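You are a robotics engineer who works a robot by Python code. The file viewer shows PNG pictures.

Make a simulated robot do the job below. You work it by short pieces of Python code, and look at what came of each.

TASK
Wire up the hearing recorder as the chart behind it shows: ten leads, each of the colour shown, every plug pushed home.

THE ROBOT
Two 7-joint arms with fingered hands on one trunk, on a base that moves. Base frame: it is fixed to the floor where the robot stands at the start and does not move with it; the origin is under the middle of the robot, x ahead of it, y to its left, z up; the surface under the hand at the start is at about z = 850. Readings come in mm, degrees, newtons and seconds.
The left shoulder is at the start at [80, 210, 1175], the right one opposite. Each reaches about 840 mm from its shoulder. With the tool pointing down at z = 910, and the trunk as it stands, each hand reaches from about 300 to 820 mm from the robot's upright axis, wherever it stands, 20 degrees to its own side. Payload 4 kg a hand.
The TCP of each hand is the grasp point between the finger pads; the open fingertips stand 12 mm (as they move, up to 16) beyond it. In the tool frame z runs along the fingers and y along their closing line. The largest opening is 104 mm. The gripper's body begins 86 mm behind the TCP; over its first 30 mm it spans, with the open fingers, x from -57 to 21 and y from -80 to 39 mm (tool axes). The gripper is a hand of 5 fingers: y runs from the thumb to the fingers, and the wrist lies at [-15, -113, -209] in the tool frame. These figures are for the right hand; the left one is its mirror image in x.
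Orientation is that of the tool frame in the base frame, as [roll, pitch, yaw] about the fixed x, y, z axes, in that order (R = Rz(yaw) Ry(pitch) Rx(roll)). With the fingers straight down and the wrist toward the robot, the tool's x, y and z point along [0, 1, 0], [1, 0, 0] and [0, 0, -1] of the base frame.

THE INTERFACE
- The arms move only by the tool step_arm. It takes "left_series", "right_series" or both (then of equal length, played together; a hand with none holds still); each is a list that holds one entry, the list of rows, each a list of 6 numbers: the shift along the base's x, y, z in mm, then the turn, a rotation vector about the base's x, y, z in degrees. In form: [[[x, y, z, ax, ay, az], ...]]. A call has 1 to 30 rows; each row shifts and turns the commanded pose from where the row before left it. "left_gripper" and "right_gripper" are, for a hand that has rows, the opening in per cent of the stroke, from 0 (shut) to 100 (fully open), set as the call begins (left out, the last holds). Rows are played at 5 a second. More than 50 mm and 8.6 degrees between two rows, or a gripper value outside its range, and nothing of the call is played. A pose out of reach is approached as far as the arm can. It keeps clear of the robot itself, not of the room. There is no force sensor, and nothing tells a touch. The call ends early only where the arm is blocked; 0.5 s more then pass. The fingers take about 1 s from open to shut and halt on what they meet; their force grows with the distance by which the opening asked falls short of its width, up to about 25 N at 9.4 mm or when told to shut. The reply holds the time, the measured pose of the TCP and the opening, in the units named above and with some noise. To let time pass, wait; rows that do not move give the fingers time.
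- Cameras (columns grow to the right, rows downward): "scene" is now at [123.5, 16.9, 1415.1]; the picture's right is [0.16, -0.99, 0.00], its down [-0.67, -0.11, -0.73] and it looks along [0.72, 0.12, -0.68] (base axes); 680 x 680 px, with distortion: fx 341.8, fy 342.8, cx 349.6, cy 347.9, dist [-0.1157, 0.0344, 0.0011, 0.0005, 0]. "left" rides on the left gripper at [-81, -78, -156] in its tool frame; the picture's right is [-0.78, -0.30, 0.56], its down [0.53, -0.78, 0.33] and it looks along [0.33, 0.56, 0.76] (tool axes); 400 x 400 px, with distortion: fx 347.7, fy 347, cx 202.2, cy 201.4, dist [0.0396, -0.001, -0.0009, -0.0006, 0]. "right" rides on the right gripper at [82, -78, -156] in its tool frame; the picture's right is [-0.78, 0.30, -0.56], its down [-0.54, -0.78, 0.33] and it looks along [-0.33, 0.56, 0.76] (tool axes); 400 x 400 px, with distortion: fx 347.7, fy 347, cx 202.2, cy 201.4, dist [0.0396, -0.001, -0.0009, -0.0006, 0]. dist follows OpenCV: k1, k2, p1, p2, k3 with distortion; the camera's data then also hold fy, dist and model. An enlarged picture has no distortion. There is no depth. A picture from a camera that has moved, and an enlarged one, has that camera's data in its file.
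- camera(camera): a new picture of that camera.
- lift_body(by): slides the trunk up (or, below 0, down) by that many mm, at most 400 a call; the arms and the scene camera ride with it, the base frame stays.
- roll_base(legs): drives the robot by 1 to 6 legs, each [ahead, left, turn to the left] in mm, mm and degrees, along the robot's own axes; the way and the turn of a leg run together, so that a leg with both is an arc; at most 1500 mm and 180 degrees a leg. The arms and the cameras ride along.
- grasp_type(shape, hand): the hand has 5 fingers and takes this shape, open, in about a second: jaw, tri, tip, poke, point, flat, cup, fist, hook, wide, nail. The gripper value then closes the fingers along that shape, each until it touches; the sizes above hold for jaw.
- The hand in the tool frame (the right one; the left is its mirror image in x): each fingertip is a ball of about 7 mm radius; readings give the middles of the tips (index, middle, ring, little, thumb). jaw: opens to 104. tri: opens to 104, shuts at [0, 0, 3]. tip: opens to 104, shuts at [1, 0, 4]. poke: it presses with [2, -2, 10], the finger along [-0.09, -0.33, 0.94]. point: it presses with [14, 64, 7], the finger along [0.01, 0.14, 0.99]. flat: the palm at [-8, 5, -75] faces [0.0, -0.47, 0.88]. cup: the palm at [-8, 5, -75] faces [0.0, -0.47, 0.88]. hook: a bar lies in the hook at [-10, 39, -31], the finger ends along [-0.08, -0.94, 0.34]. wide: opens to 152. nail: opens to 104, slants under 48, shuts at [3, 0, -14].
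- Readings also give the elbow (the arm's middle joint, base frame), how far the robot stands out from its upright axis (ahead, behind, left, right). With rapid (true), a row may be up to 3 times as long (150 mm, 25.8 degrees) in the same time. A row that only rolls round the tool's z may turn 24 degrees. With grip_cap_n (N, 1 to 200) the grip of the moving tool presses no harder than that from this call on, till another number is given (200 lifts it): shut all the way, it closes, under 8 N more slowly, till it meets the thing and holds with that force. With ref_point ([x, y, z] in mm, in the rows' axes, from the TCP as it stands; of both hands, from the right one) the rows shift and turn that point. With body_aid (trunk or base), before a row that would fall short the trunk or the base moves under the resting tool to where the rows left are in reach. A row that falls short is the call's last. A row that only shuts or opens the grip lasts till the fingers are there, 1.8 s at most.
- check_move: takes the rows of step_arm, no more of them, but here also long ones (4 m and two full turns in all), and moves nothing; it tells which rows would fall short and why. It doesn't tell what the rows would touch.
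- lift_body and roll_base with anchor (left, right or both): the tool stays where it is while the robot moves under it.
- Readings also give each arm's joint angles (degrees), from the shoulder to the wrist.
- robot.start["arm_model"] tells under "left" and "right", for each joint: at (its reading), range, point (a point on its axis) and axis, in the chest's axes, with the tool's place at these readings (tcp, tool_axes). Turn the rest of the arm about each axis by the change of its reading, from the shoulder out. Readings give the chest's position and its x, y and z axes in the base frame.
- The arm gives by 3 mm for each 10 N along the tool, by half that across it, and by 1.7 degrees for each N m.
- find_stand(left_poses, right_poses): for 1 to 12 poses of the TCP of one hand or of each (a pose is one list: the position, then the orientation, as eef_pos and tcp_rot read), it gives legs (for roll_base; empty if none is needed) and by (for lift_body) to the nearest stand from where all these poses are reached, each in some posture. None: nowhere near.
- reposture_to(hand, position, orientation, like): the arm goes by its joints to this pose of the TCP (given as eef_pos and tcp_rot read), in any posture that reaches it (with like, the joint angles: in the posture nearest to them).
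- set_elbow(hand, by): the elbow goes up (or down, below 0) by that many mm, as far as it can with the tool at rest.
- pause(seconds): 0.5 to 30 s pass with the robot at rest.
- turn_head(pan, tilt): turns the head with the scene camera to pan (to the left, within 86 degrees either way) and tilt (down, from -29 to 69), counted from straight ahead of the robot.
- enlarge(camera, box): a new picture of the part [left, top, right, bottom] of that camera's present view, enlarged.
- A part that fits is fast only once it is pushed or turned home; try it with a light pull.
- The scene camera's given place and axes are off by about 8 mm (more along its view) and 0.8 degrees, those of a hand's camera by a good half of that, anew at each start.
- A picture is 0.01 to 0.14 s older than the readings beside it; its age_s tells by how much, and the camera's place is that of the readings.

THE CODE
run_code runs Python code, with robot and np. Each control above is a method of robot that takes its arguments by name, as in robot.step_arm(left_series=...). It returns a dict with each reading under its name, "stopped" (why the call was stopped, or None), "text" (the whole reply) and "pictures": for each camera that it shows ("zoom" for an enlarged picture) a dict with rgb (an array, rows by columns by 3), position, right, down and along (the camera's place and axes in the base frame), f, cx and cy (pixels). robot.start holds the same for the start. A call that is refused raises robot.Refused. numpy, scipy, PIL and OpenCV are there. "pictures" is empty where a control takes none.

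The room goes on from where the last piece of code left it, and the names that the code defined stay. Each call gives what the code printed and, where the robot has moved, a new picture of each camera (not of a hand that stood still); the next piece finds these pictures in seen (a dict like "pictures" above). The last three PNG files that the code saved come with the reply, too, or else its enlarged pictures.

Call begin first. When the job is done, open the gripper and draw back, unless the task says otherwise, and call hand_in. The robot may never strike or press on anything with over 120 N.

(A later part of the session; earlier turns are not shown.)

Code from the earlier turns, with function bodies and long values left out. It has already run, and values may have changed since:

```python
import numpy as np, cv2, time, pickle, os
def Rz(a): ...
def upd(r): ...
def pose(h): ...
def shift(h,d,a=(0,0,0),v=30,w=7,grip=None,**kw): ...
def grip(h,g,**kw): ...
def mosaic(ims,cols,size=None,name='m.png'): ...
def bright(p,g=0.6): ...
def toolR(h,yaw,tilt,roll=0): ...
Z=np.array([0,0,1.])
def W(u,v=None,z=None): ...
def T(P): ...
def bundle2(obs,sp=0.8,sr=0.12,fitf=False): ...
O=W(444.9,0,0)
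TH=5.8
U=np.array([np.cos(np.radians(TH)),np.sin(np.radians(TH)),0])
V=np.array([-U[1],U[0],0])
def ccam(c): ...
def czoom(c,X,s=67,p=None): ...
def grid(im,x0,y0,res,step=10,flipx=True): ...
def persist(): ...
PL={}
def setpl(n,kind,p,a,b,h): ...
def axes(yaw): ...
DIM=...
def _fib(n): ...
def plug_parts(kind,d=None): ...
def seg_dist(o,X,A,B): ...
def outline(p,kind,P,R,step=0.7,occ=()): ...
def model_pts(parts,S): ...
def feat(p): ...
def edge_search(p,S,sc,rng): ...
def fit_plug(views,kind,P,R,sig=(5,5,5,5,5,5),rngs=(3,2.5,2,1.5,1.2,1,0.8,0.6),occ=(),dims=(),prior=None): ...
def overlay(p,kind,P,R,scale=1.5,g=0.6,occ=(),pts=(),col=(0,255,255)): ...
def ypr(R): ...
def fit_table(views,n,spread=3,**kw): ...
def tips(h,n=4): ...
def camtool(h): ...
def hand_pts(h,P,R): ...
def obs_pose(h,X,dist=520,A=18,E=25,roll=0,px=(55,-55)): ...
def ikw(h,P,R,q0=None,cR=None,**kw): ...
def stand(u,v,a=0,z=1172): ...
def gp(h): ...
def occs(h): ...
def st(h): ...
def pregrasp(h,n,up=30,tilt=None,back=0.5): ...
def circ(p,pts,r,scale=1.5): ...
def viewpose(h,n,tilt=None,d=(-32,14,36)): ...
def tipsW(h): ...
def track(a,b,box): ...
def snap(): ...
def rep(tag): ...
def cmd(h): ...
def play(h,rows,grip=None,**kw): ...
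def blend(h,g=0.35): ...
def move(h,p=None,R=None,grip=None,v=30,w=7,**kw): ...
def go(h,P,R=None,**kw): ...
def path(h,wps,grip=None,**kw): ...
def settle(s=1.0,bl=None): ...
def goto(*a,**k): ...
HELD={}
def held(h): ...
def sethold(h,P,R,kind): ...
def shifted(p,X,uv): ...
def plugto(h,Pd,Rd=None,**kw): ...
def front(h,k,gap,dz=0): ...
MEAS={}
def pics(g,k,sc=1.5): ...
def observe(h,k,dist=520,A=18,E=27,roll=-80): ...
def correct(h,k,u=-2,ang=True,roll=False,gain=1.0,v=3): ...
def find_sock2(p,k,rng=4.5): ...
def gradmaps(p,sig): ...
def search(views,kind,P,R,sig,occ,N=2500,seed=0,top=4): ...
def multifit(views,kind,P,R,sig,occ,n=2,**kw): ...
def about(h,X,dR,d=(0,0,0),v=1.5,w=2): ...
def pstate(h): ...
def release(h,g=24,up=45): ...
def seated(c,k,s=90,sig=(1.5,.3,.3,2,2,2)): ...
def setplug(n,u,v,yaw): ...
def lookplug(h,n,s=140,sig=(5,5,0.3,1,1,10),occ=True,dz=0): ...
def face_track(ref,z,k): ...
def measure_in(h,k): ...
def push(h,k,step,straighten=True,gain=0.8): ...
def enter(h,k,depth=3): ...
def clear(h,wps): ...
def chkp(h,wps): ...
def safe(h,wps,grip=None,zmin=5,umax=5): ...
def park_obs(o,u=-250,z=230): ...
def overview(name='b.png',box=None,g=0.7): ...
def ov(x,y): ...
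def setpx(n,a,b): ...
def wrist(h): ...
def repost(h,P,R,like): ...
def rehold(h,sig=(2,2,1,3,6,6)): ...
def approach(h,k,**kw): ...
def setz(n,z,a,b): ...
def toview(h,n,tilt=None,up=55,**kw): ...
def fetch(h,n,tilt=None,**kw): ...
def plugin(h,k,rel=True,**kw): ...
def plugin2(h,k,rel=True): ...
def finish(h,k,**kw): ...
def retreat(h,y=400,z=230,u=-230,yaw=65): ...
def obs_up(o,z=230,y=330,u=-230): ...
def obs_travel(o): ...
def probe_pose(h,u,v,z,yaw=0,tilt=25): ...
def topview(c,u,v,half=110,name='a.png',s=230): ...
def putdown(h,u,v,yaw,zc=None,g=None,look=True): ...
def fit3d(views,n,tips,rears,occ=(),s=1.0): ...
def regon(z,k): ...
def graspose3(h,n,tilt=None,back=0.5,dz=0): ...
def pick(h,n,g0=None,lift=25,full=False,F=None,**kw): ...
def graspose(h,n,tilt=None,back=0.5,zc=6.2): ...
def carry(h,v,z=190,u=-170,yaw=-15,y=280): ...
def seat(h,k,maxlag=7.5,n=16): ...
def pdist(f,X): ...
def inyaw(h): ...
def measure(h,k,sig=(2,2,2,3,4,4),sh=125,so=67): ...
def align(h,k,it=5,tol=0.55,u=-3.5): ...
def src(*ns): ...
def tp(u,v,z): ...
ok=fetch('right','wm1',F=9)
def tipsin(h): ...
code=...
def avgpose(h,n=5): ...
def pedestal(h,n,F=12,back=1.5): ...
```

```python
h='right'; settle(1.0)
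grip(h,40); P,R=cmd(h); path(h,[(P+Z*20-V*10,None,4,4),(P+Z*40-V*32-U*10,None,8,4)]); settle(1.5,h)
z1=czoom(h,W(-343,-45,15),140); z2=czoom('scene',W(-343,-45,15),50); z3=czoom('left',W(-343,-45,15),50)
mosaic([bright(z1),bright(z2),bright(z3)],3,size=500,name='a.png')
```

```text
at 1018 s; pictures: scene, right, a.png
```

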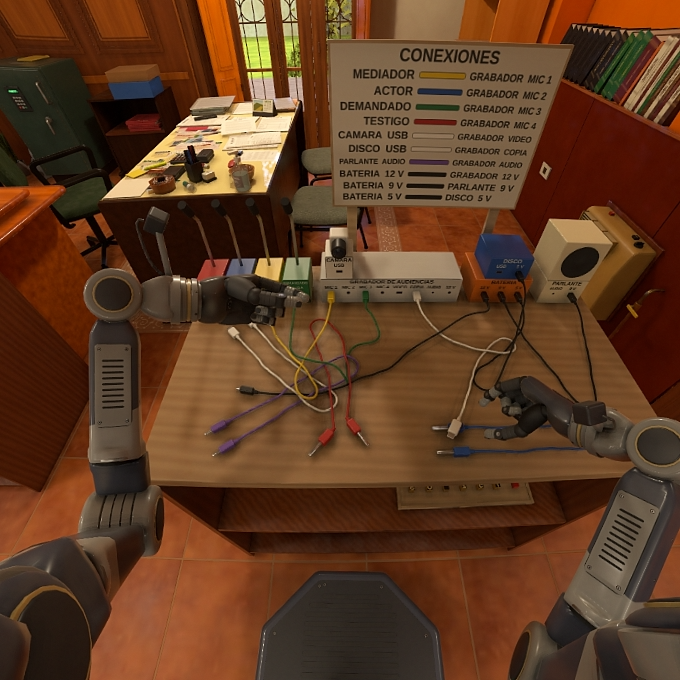

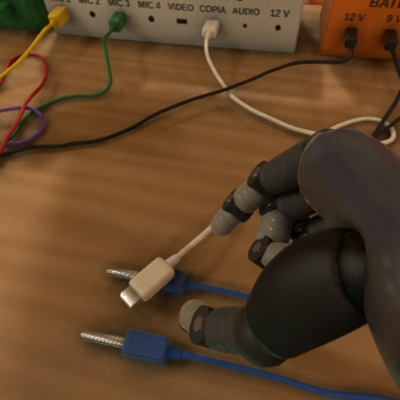

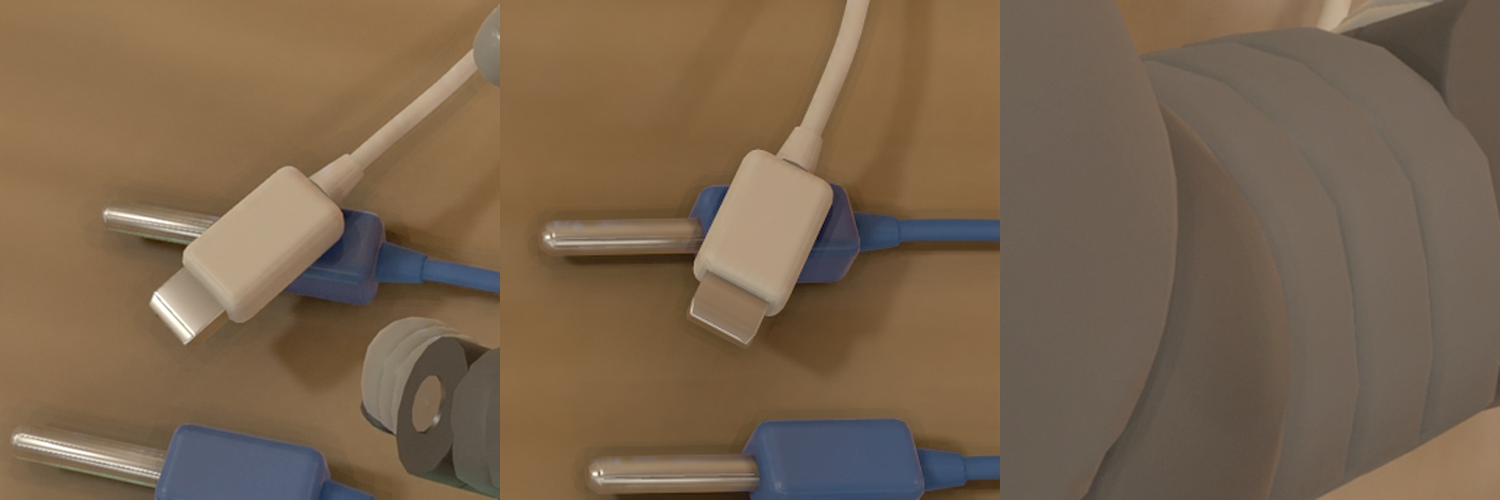

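```python
h='right'; setplug('wm1',-344,-49,152)
f=lookplug(h,'wm1',sig=(5,5,0.3,3,3,10),dz=14.4); ims=[f['im']]
P,R=viewpose(h,'wm1'); safe(h,[(cmd(h)[0]+Z*30,None),(P+Z*40,R,20,6),(P+Z*14,R,12,5)],grip=28); settle(0.8,h); st(h)
f=lookplug(h,'wm1',sig=(5,5,0.3,3,3,10),dz=14.4); ims+=[f['im']]; mosaic(ims,2,name='a.png')
```

```text
wm1 C [-342.3  -48.8   19.1] ypr [147.4   0.5   0.1] q [0.96] [158] moved [ 1.7  0.2 -0. ]
right tcp [-320.1  -79.2   58.9] w 28.9 q [  55.   48.  -52.   76.   93. -104.  -28.] elb [-562. -257.  109.]
wm1 C [-339.9  -49.9   19.1] ypr [145.9  -2.1  -0. ] q [0.81] [155] moved [ 2.4 -1.1 -0. ]
at 1022 s; pictures: scene, right, a.png
```

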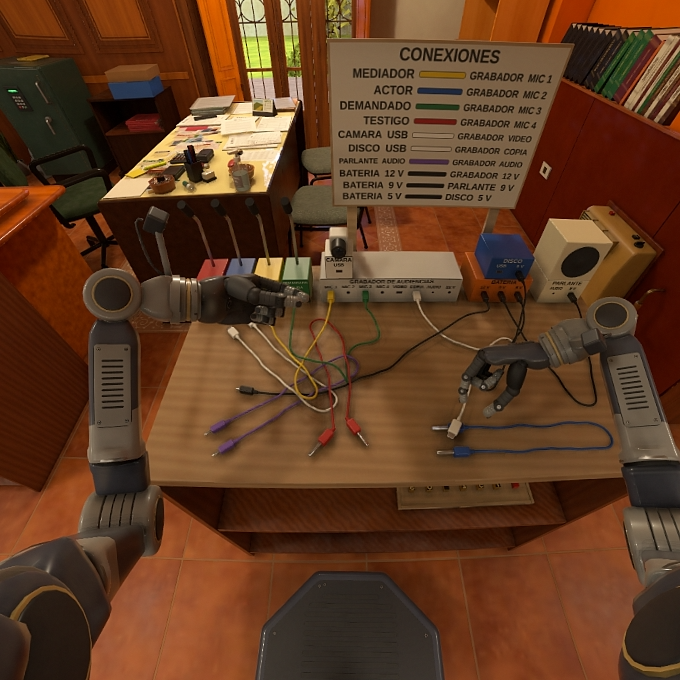

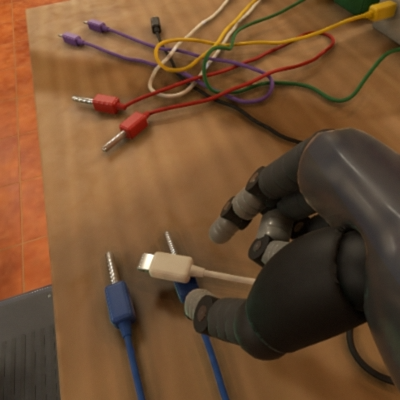

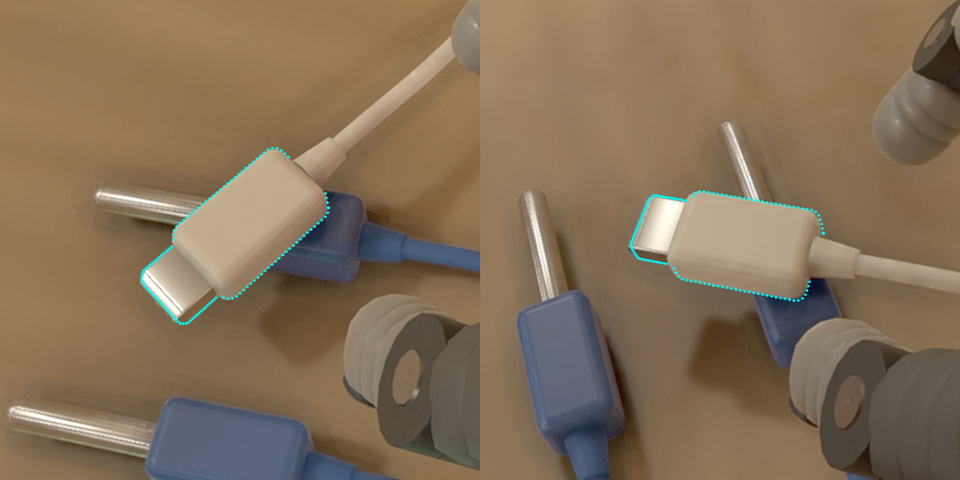

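```python
code='''
def pick_raised(h,n,zc,back=-1,F=12,lift=25):
    kind=PL[n]['kind']; d=DIM[kind]; f=PL[n]['fit']; P,R=graspose(h,n,back=back,zc=zc)
    path(h,[(P+Z*22,R,15,5),(P+Z*4,R,6,4),(P,R,2,4)],grip=d['W']+11); settle(0.7)
    Pa,Ta=avgpose(h); e=O[2]+zc-Ta[:,2].mean(); print('tip z err',round(-e,2))
    if abs(e)>0.5: shift(h,Z*e,v=1); settle(0.5)
    z=czoom(h,f['P']-6*f['R'][:,0],130); g=multifit([z],kind,f['P'],f['R'],(3,3,0.2,1,1,4),occs(h)); Pa,Ta=avgpose(h,3); print('open tips',((Ta-g['P'])@g['R']).round(1).tolist(),g['q'])
    ims=[overlay(z,kind,g['P'],g['R'],1.2,occ=occs(h))]
    grip(h,0,grip_cap_n=F); settle(0.8); sethold(h,g['P'],g['R'],kind); HELD[h]['name']=n
    Pa,Ta=avgpose(h); print('tip z after closing',(Ta[:,2]-O[2]-zc).round(1))
    shift(h,Z*lift,v=6); settle(0.6,h); g=rehold(h,sig=(2,2,0.7,4,6,6)); print('tips',tipsin(h).tolist(),'ypr',ypr(g['R']).round(1))
    mosaic(ims+[g['im']],2,name='a.png'); return g
'''
open('lib32.py','w').write(code); exec(code)
g=pick_raised('right','wm1',19.1)
```

```text
tip z err -0.26
open tips [[-15.0, -22.8, 0.2], [-12.3, 22.6, -0.6]] [0.9]
tip z after closing [ 1.3 -1. ]
rehold q [0.95] turned [ 1.  -2.7 -0.6] shift [1.2 2.4 0.5] w 11.9
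tips [[-13.9, -13.9, 1.7], [-13.5, 12.9, 0.1]] ypr [145.2   0.6   1. ]
at 1029 s; pictures: scene, right, a.png
```

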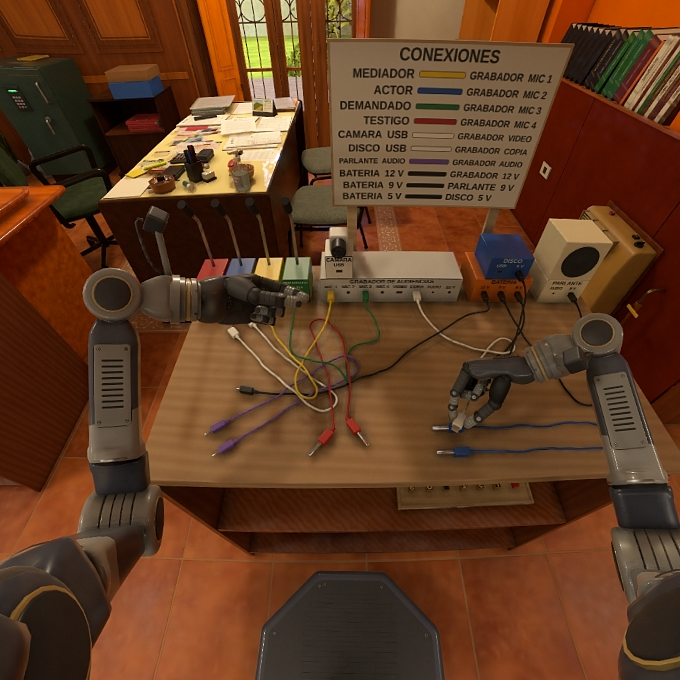

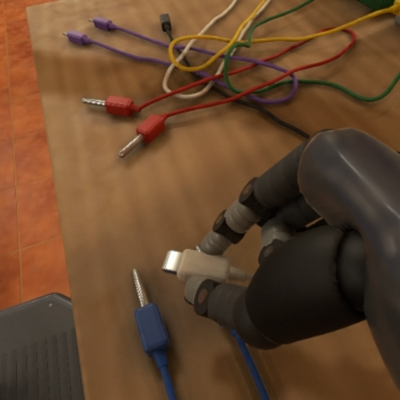

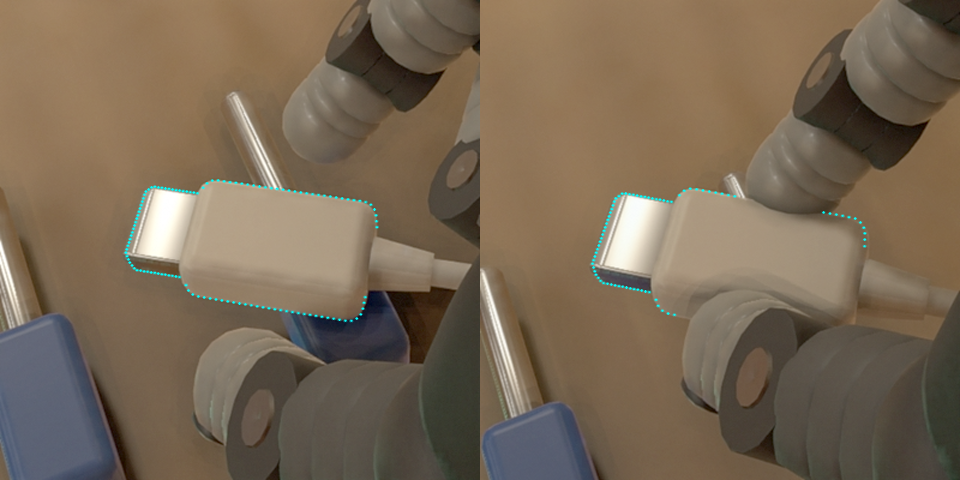

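```python
h='right'; P,R=cmd(h)
safe(h,[(P+Z*50+U*20,None,15,5),(W(-250,-110,140),toolR(h,TH+80,40),20,6)])
g=carry(h,-206,z=170,u=-190); st(h); overview('b.png'); mosaic([g['im']],1,name='a.png')
```

```text
base [-738.35   78.54   -1.5 ]
rehold q [0.91] turned [ 0.1 -0.8  3.1] shift [ 0.5 -0.   0.3] w 10.7
right tcp [-189.1 -206.3  169.2] w 10.7 q [  41.   50.  -55.  111.    1. -105.  104.] elb [-514. -295.  119.]
at 1039 s; pictures: scene, right, left, b.png, a.png
```

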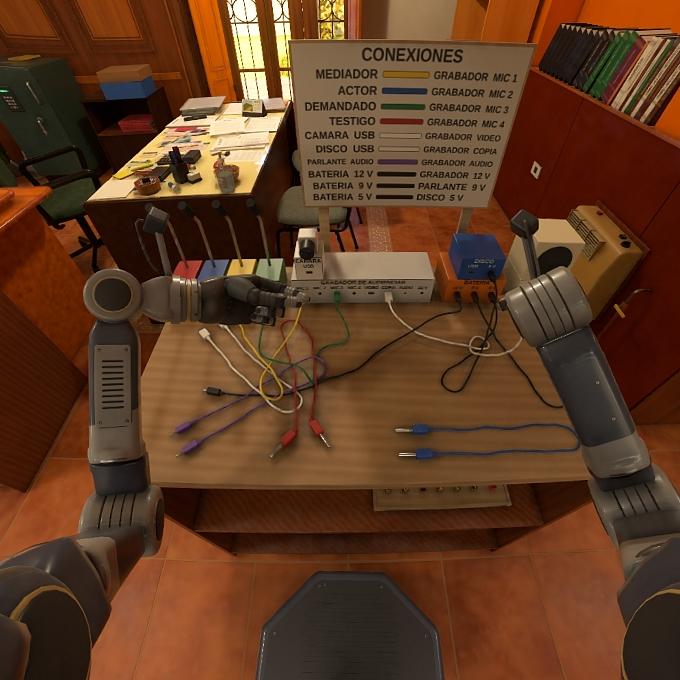

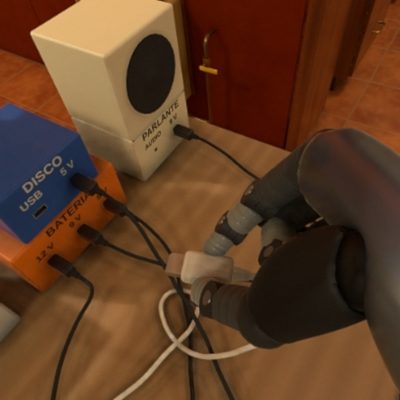

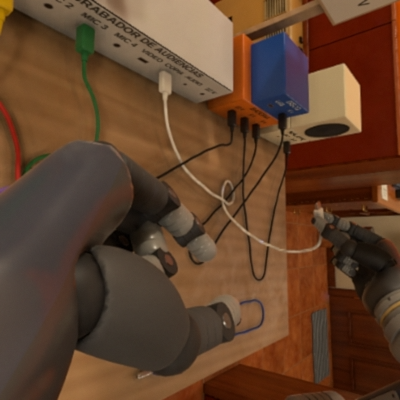

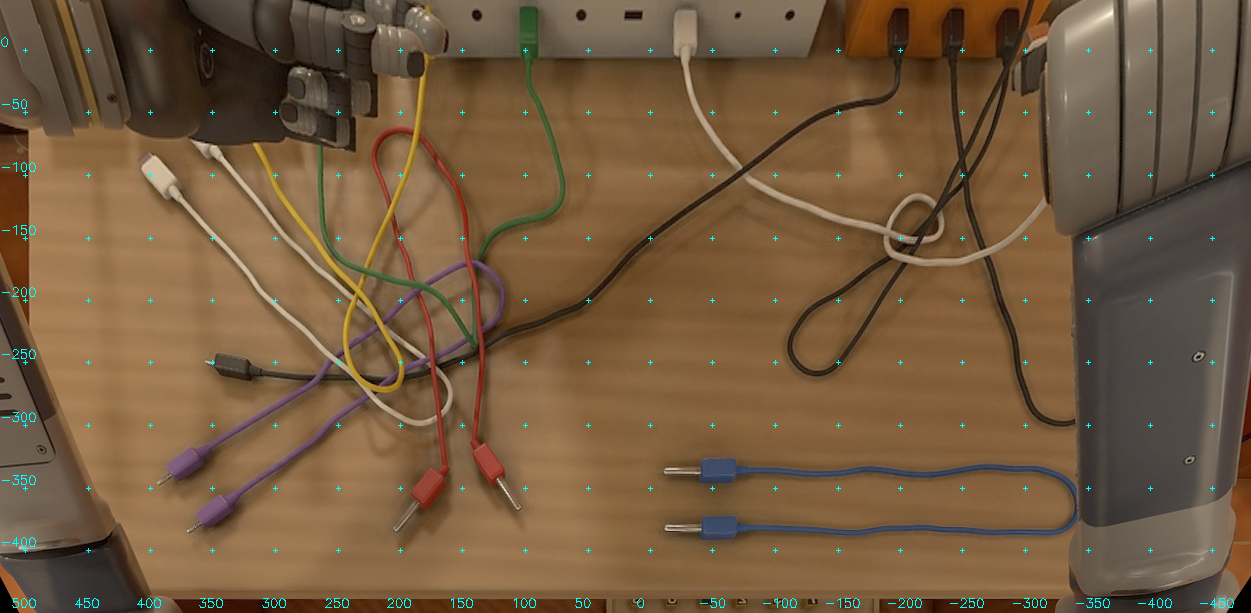

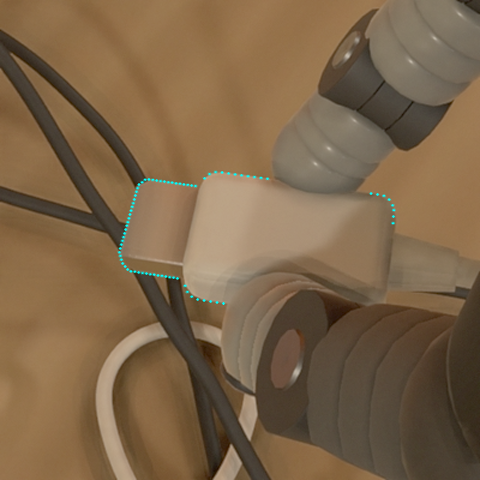

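```python
h='right';k='DU'
ok=approach(h,k); print(ok)
if ok: ok=align(h,k); print(ok); mosaic(pics(MEAS[h],k,1.5),2,name='a.png')
```

```text
rehold q [0.85] turned [ 0.2 -0.7 -0.3] shift [-0.6  0.4  0.1] w 10.5
right tcp [ -33.1 -209.5   95.5] w 10.8 q [ 13.  63. -52.  56.  -9. -93. 128.] elb [-418. -214.  174.]
True
tip [-7.31 -2.14 -0.16] ypr [-1.8 -2.1 -0.4] q [0.89 0.77] | side 0.84 hold 0.55 [0.7 1.6] trk 0.95 [0.9 0.9] 
tip [-4.02  0.49  0.54] ypr [-0.   0.7 -1.7] q [0.83 0.68] | side 0.85 hold 0.68 [-0.8 -0. ] trk 0.96 [-0.7 -0.8] 
True
at 1048 s; pictures: scene, right, left, a.png
```

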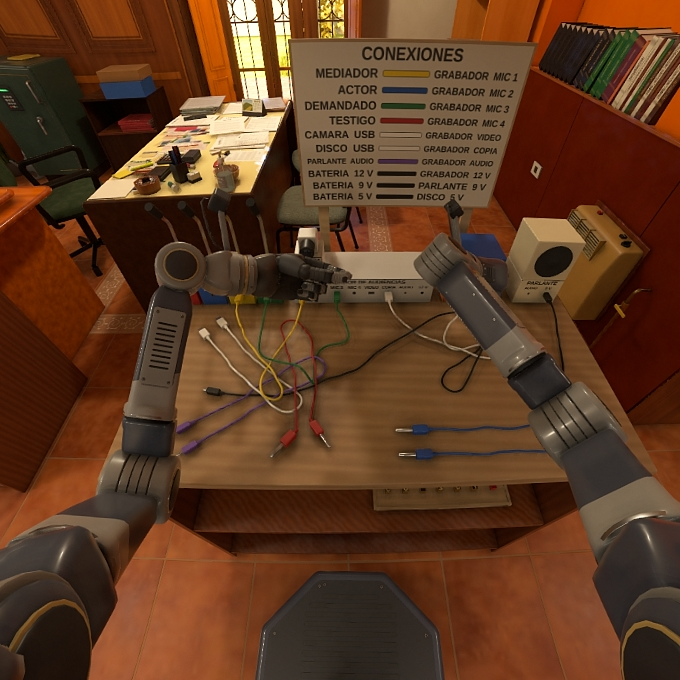

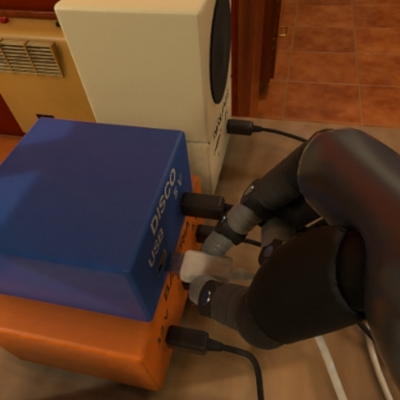

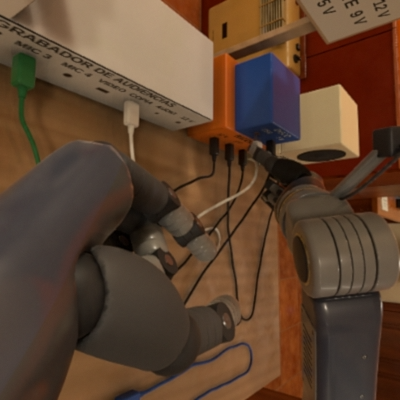

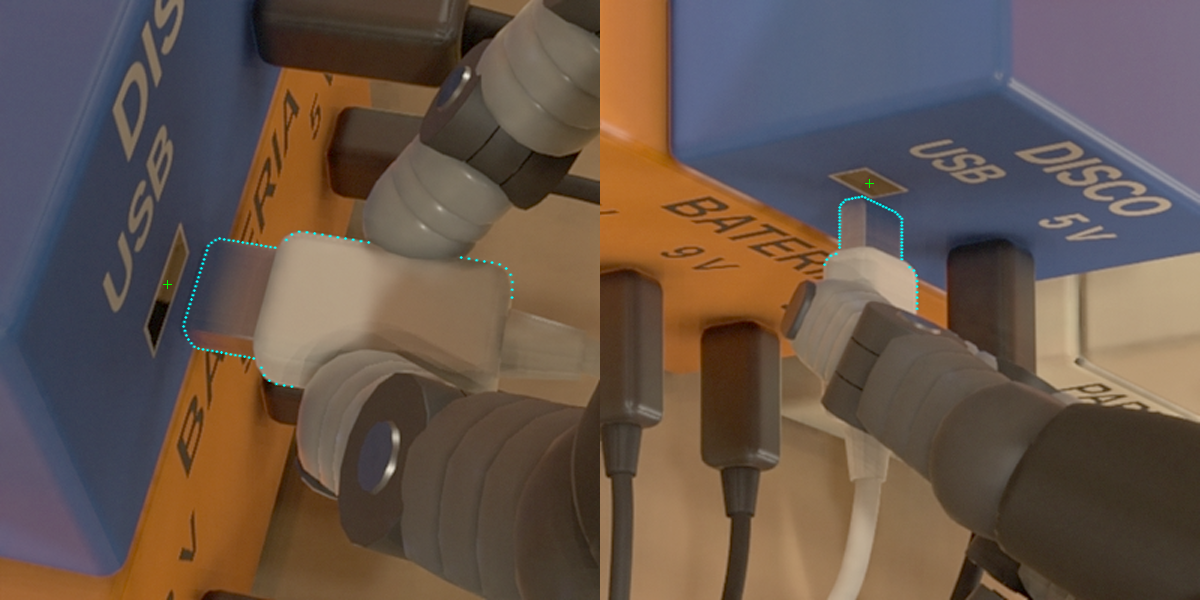

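```python
g=enter(h,k); ims=pics(MEAS[h],k,1.0); ok=g['ok'] and g['gap']<DIM['usb']['Lp']-1.0 and np.hypot(*g['off'])<1.6
if ok:
    grip(h,0,grip_cap_n=15); settle(0.4); g=measure_in(h,k); ok=seat(h,k); ims+=pics(MEAS[h],k,1.0)
mosaic(ims,len(ims),name='a.png'); print(ok)
if ok: finish(h,k)
```

```text
gap 7.65 off [ 0.  -0.1] ypr [ 2.  -0.  -2.4] q [0.86 0.91] trk 0.97 lag [-0.2 -2.   1.1] thx 0.5 
Traceback (most recent call last):
  File "code147", line 3, in <module>
    grip(h,0,grip_cap_n=15); settle(0.4); g=measure_in(h,k); ok=seat(h,k); ims+=pics(MEAS[h],k,1.0)
                             ~~~~~~^^^^^
Refused: 0.4 is not a number from 0.5 to 30
at 1051 s; pictures: scene, right, 2132_zoom.png, 2134_zoom.png
```

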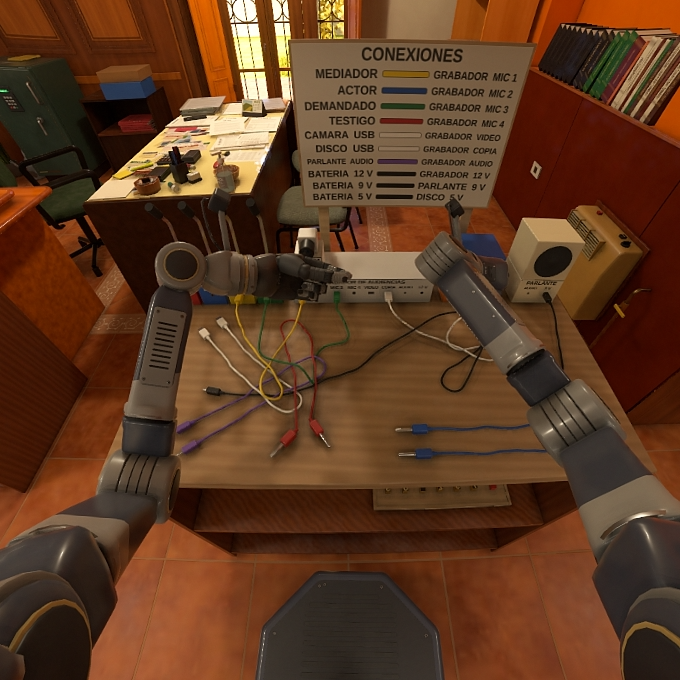

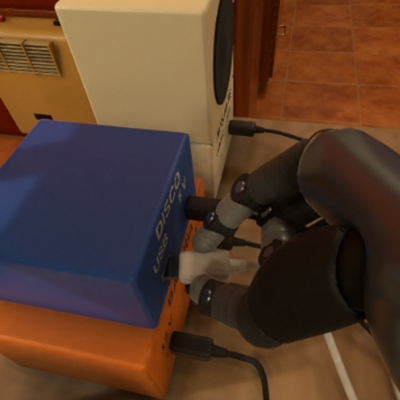

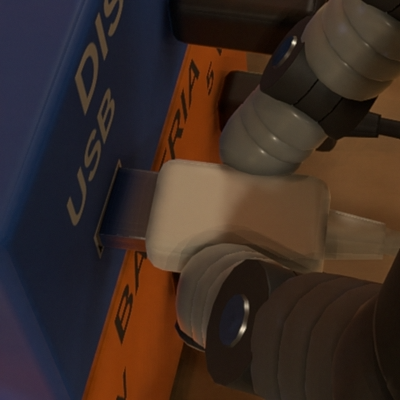

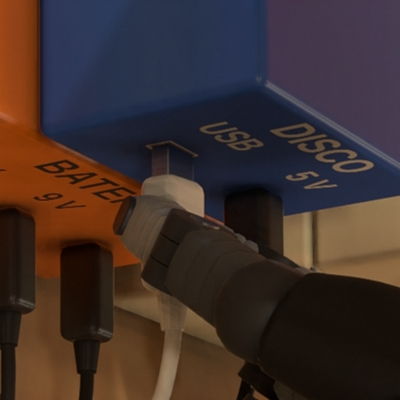

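```python
settle(0.5); g=measure_in(h,k); ims=pics(MEAS[h],k,1.0); ok=seat(h,k); ims+=pics(MEAS[h],k,1.0)
mosaic(ims,len(ims),name='a.png'); print(ok)
if ok: finish(h,k)
```

```text
gap 6.80 off [-0.   0.4] ypr [ 1.  -0.1 -2.1] q [0.93 0.72] trk 0.98 lag [-0.6 -0.9 -0.5] thx 1.4 
 gap 5.54 off [-0.   0.4] ypr [ 0.2  0.1 -0.7] q [0.94 0.74] trk 0.99 lag [-3.5 -0.7  0.8] thx 1.6 
 gap 1.43 off [-0.   0.2] ypr [ 0.6 -0.4 -0.7] q [0.84 1.  ] trk 0.99 lag [-2.9 -1.1  0.5] thx 1.5 
 gap 0.33 off [0.1 0.1] ypr [-0.   0.4 -1. ] q [0.91 0.8 ] trk 0.99 lag [-2.9 -0.4 -0.2] thx 2.3 
 gap 0.29 off [0. 0.] ypr [-0.   0.4 -1.1] q [0.74 0.83] trk 0.98 lag [-4.  -1.4  1.5] thx 2.3 
 gap 0.16 off [0.  0.2] ypr [ 0.3  0.  -1.4] q [0.82 0.86] trk 0.96 lag [-5.3 -0.4 -0.2] thx 1.0 
home
True
after release gap 0.54 [ 0.1  0.1 -2.2] [0.98] trk 0.95
at 1065 s; pictures: scene, right, a.png
```

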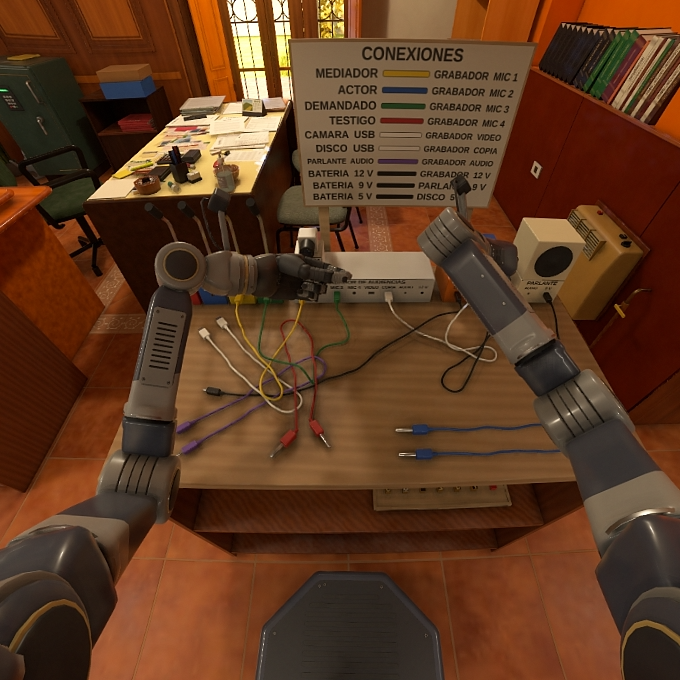

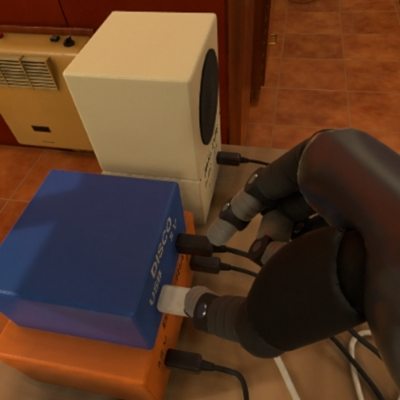

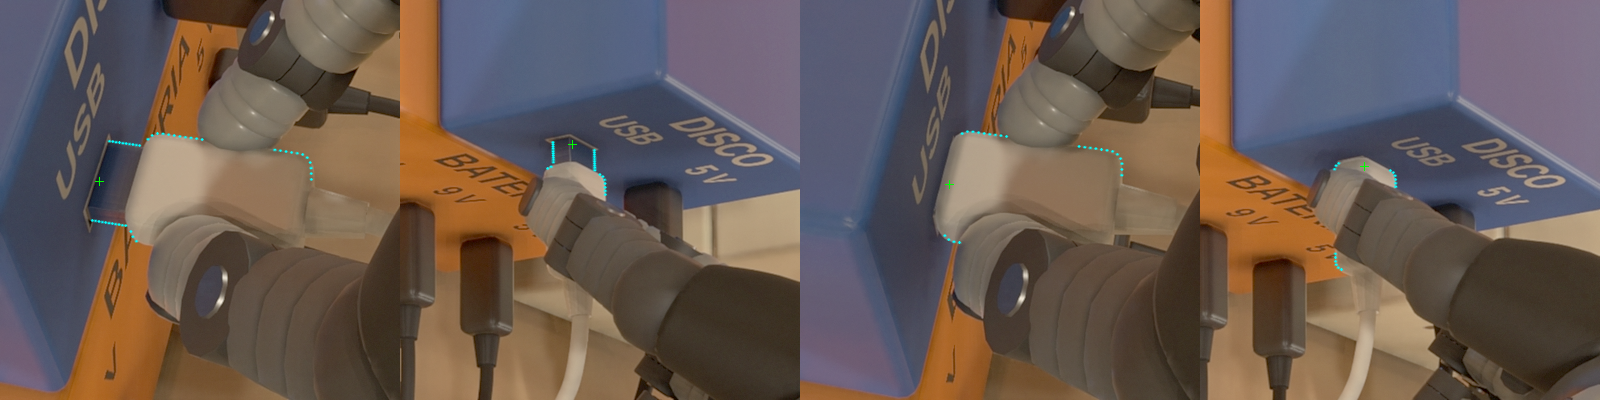

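```python
retreat('right'); obs_travel('left'); goto(-738,270); overview('b.png')
setpx('r2',(489,465),(517,508))
R=toolR('right',TH+155,40); P=W(-300,105,48)
safe('right',[(P+Z*55,R),(P,R,15,5)],grip=40); settle(0.8,'right'); st('right')
f=lookplug('right','r2',s=160); mosaic([f['im']],1,name='a.png')
```

```text
base [-739.37  264.4    -1.8 ]
r2 [-332.  129.] -147
right tcp [-298.5  105.7   49.5] w 40.4 q [  40.   53.  -55.   67.   95. -102.  -32.] elb [-506. -114.  132.]
r2 C [-329.5  129.3    7.2] ypr [-145.5    0.    -0.3] q [0.63] [257] moved [ 2.5  0.5 -0. ]
at 1078 s; pictures: scene, right, left, b.png, a.png
```

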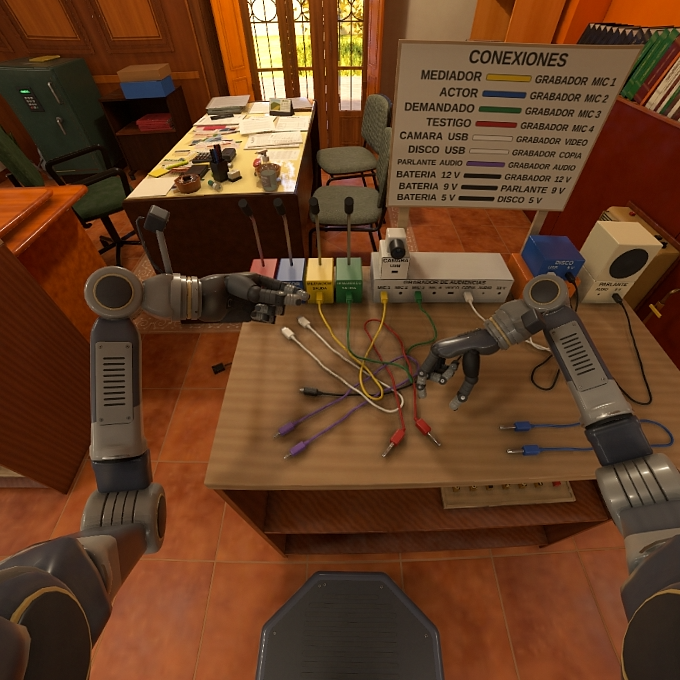

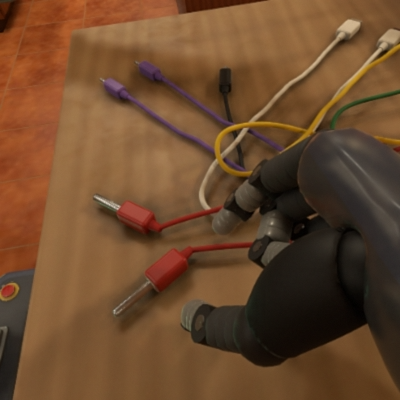

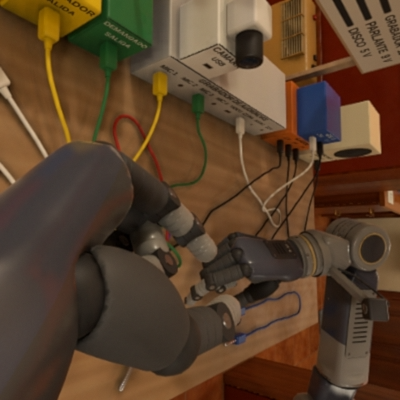

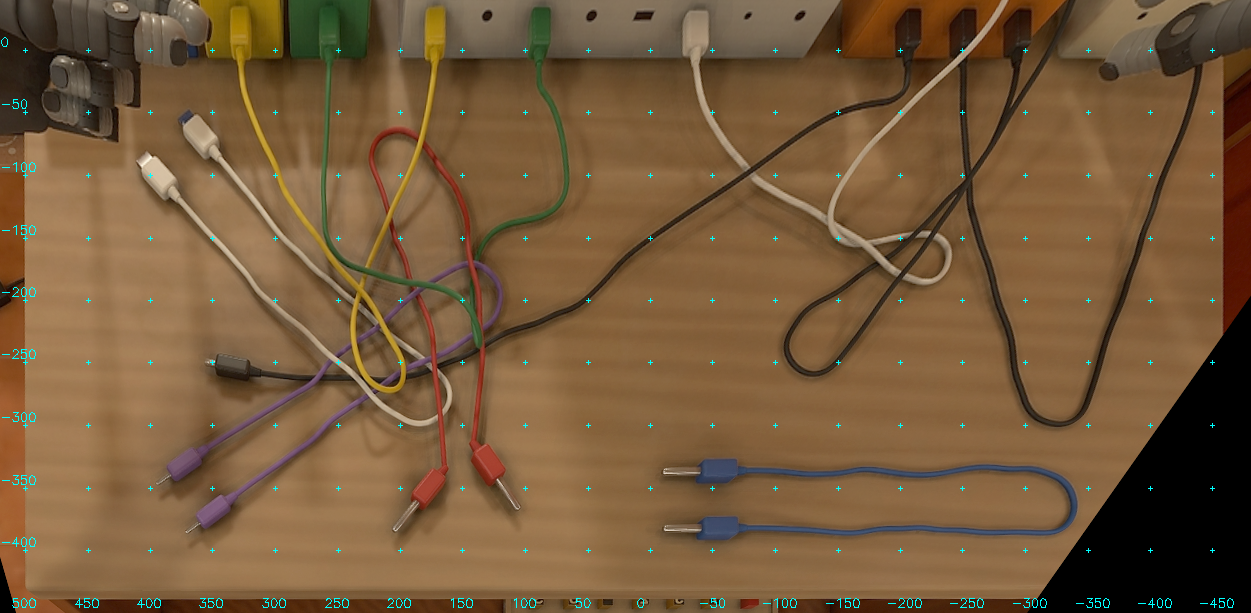

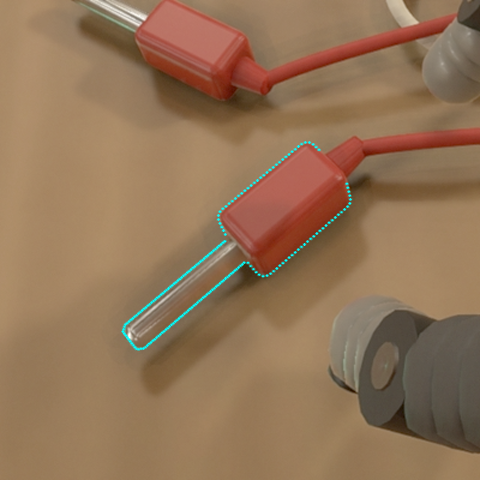

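```python
h='right'; R=toolR(h,TH+155,40,-2); grip(h,52); settle(0.5)
ix=np.array([0,34.3,3.2])
def tp(u,v,z): return W(u,v,z)-R@ix
safe(h,[(tp(-329,149,45),R,15,5),(tp(-329,149,8.5),R,6,4),(tp(-324,138,8.5),R,3,4),(tp(-321,116,8.5),R,3,4),(tp(-321,120,10),R,3,4),(tp(-321,120,40),R,8,4),(W(-298,85,48),R,12,4)],zmin=-8)
settle(0.8,h); z=topview('scene',-320,130,half=80,name='a.png')
```

```text
at 1088 s; pictures: scene, right, a.png
```

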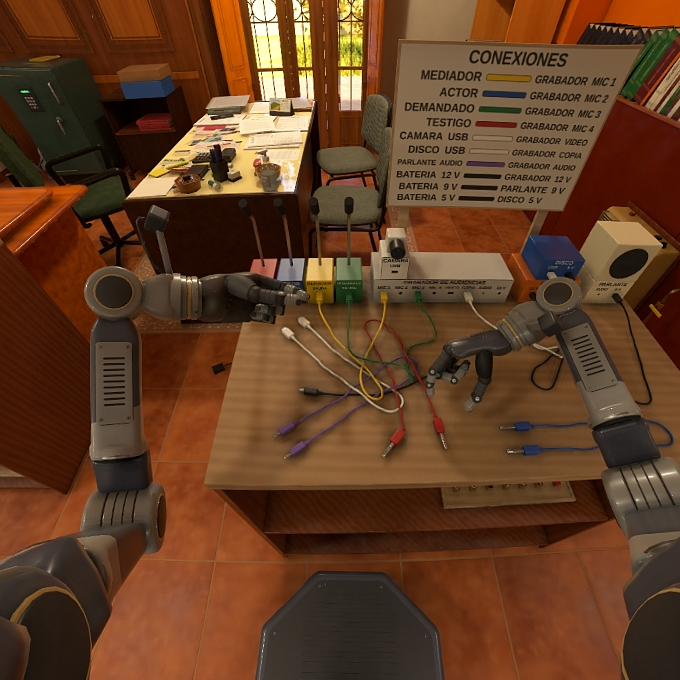

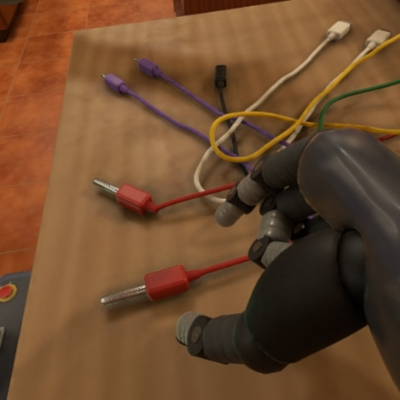

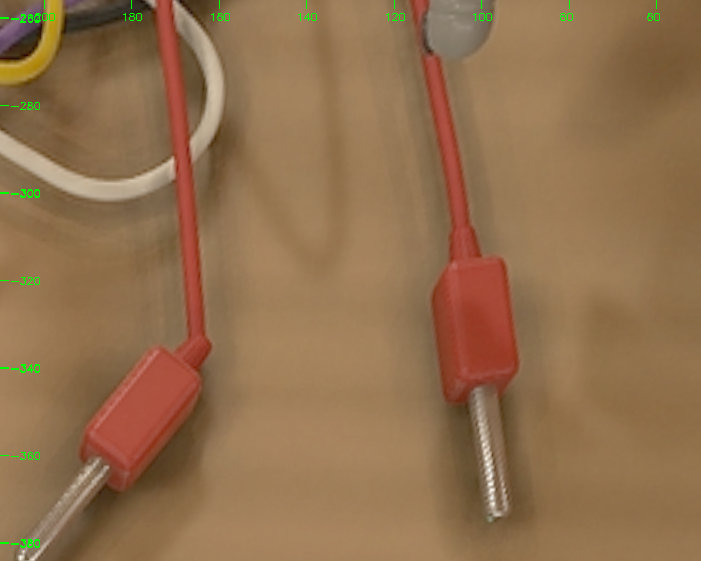

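```python
setplug('r2',-331,101.5,186)
P,R=viewpose(h,'r2'); Pg,Rg=graspose(h,'r2',zc=7); ok=chkp(h,[(P+Z*20,R),(P,R),(Pg,Rg)]); print(ok)
if ok:
    f=toview(h,'r2',up=10); ims=[f['im']]
    if f['ok']: ims.append(pick(h,'r2',zc=7))
    mosaic(ims,len(ims),name='a.png')
```

```text
True
right tcp [-295.    91.8   45.3] w 26.4 q [  28.   66.  -67.   45.  107. -113.  -58.] elb [-439.  -95.  195.]
r2 C [-328.5  100.7    7.1] ypr [-172.3    0.    -0.5] q [0.78] [236] moved [ 2.5 -0.8 -0.1]
picked: z lag -0.7 w 9.5 ypr [-171.4   -2.5   -1.2] q [0.67] tips in plug [[-13.1, -14.3, -0.2], [-11.9, 10.9, -1.1]] tool [1.1, 11.9, 3.3] [0.0, -13.3, 3.1]
at 1097 s; pictures: scene, right, a.png
```

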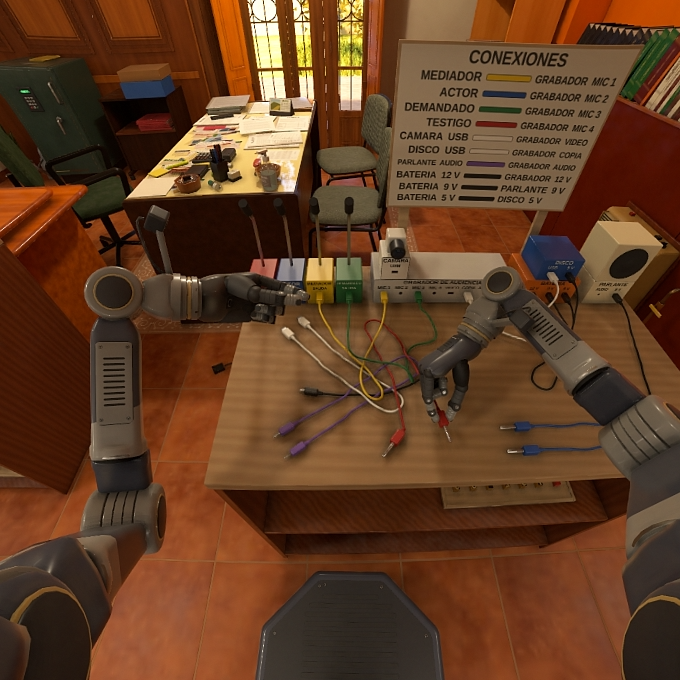

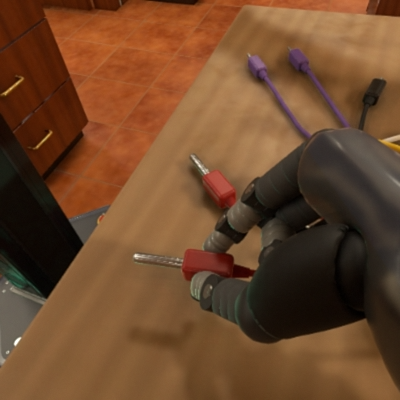

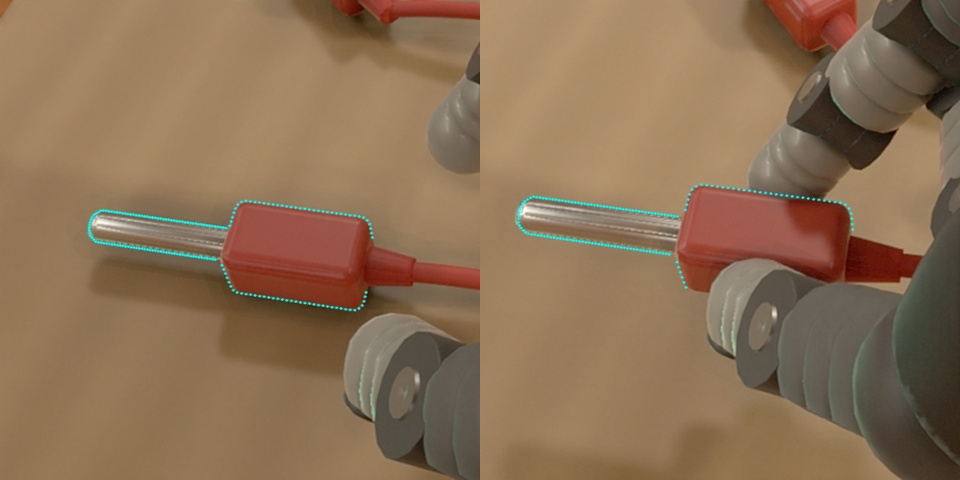

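```python
safe(h,[(W(-300,60,70),toolR(h,TH+160,40),15,6),(W(-240,20,110),toolR(h,TH+90,40),15,7)])
g=carry(h,56,z=130,u=-190); st(h); overview('b.png'); mosaic([g['im']],1,name='a.png')
```

```text
base [-738.88  336.52    0.2 ]
rehold q [0.8] turned [-0.5 -2.  -1.8] shift [3.8 0.1 0.3] w 9.1
right tcp [-180.4   72.3  130.3] w 9.1 q [ 51.  55. -73. 111.   8. -99. 119.] elb [-517.  -73.  147.]
at 1108 s; pictures: scene, right, left, b.png, a.png
```

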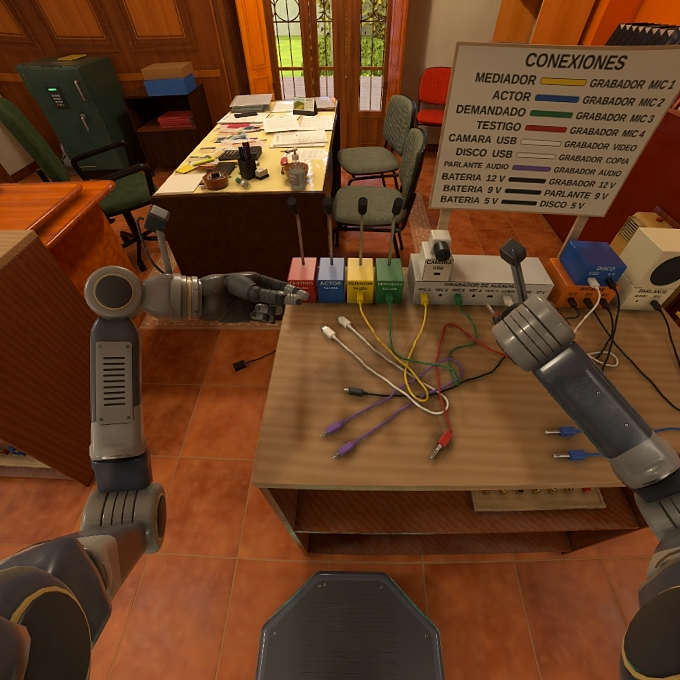

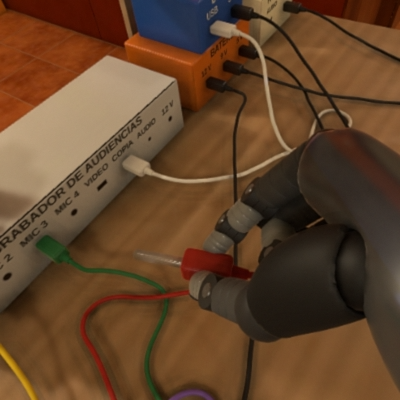

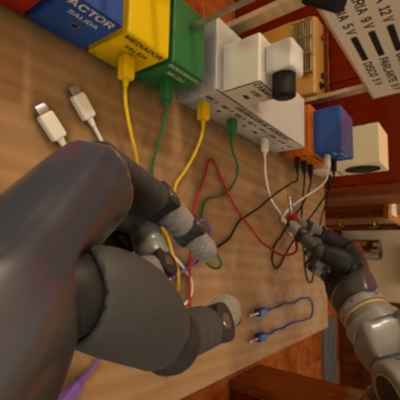

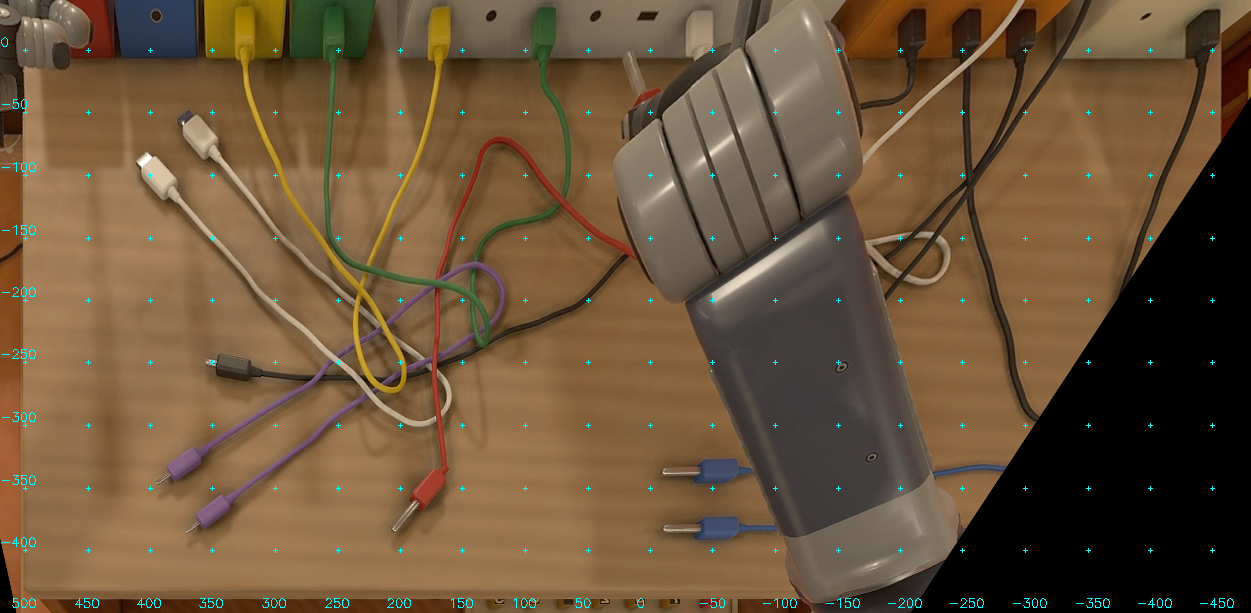

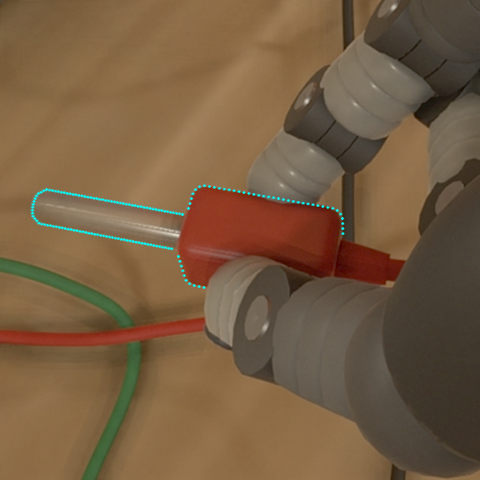

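```python
ok=plugin('right','M4'); print(ok)
```

```text
rehold q [0.95] turned [-0.7 -0.1 -0.1] shift [-1.   1.  -0.7] w 9.0
right tcp [-54.1  52.   32.6] w 9.0 q [ 26.  58. -68.  65.  -0. -88. 139.] elb [-440.    3.  153.]
tip [-7.92 -4.64 -2.88] ypr [-0.6 -1.4 -0.1] q [0.82 0.87] | side 0.88 hold 0.98 [0.2 2.2] 
tip [-3.52  0.23  0.45] ypr [-0.9 -1.7  0.3] q [0.77 0.96] | side 0.90 hold 0.96 [-0.7 -0.3] 
 gap 26.41 off [-0.8 -1.1] ypr [-1.3 -2.6  1.3] q [0.92 0.92] trk 0.98 lag [-1.  -0.3 -0.9] thx 1.1 
 gap 23.92 off [-0.2 -0.6] ypr [ 0.1 -1.6  0.6] q [0.93 0.92] trk 0.97 lag [-1.2 -0.4  0.7] thx 0.5 
 gap 20.76 off [-0.3 -0.6] ypr [ 0.5 -1.5  0.8] q [0.9  0.88] trk 0.94 lag [-1.1 -1.4  0.7] thx -0.5 
 gap 16.67 off [ 0.1 -0.7] ypr [-0.2 -0.6  0.3] q [0.95 0.91] trk 0.96 lag [-3.  -0.8  1. ] thx -0.6 
 gap 13.16 off [ 0.  -0.7] ypr [-0.4 -0.4  1.3] q [0.9  0.73] trk 0.96 lag [-5.8 -0.7  0.8] thx -0.6 
 gap 10.56 off [ 0.1 -0.8] ypr [-0.3 -0.3  0.9] q [0.81 0.81] trk 0.97 lag [-6.8 -1.   1.5] thx -0.9 
 gap 2.87 off [ 0.2 -0.6] ypr [0.4 0.  0.5] q [0.93 0.95] trk 0.96 lag [-4.9  0.9  1.7] thx -0.9 
 gap 0.50 off [ 0.1 -0.7] ypr [-0.  -0.4 -0.4] q [0.8 0.9] trk 0.96 lag [-6.4  0.1  1.8] thx -0.9 
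 gap 0.47 off [ 0.1 -0.7] ypr [-0.1 -0.7 -1.2] q [0.81 0.87] trk 0.96 lag [-7.7 -0.1  1.9] thx -2.3 
home
after release gap 0.45 [ 0.1 -0.3  1.1] [0.99] trk 0.96
True
at 1137 s; pictures: scene, right, left, a.png
```

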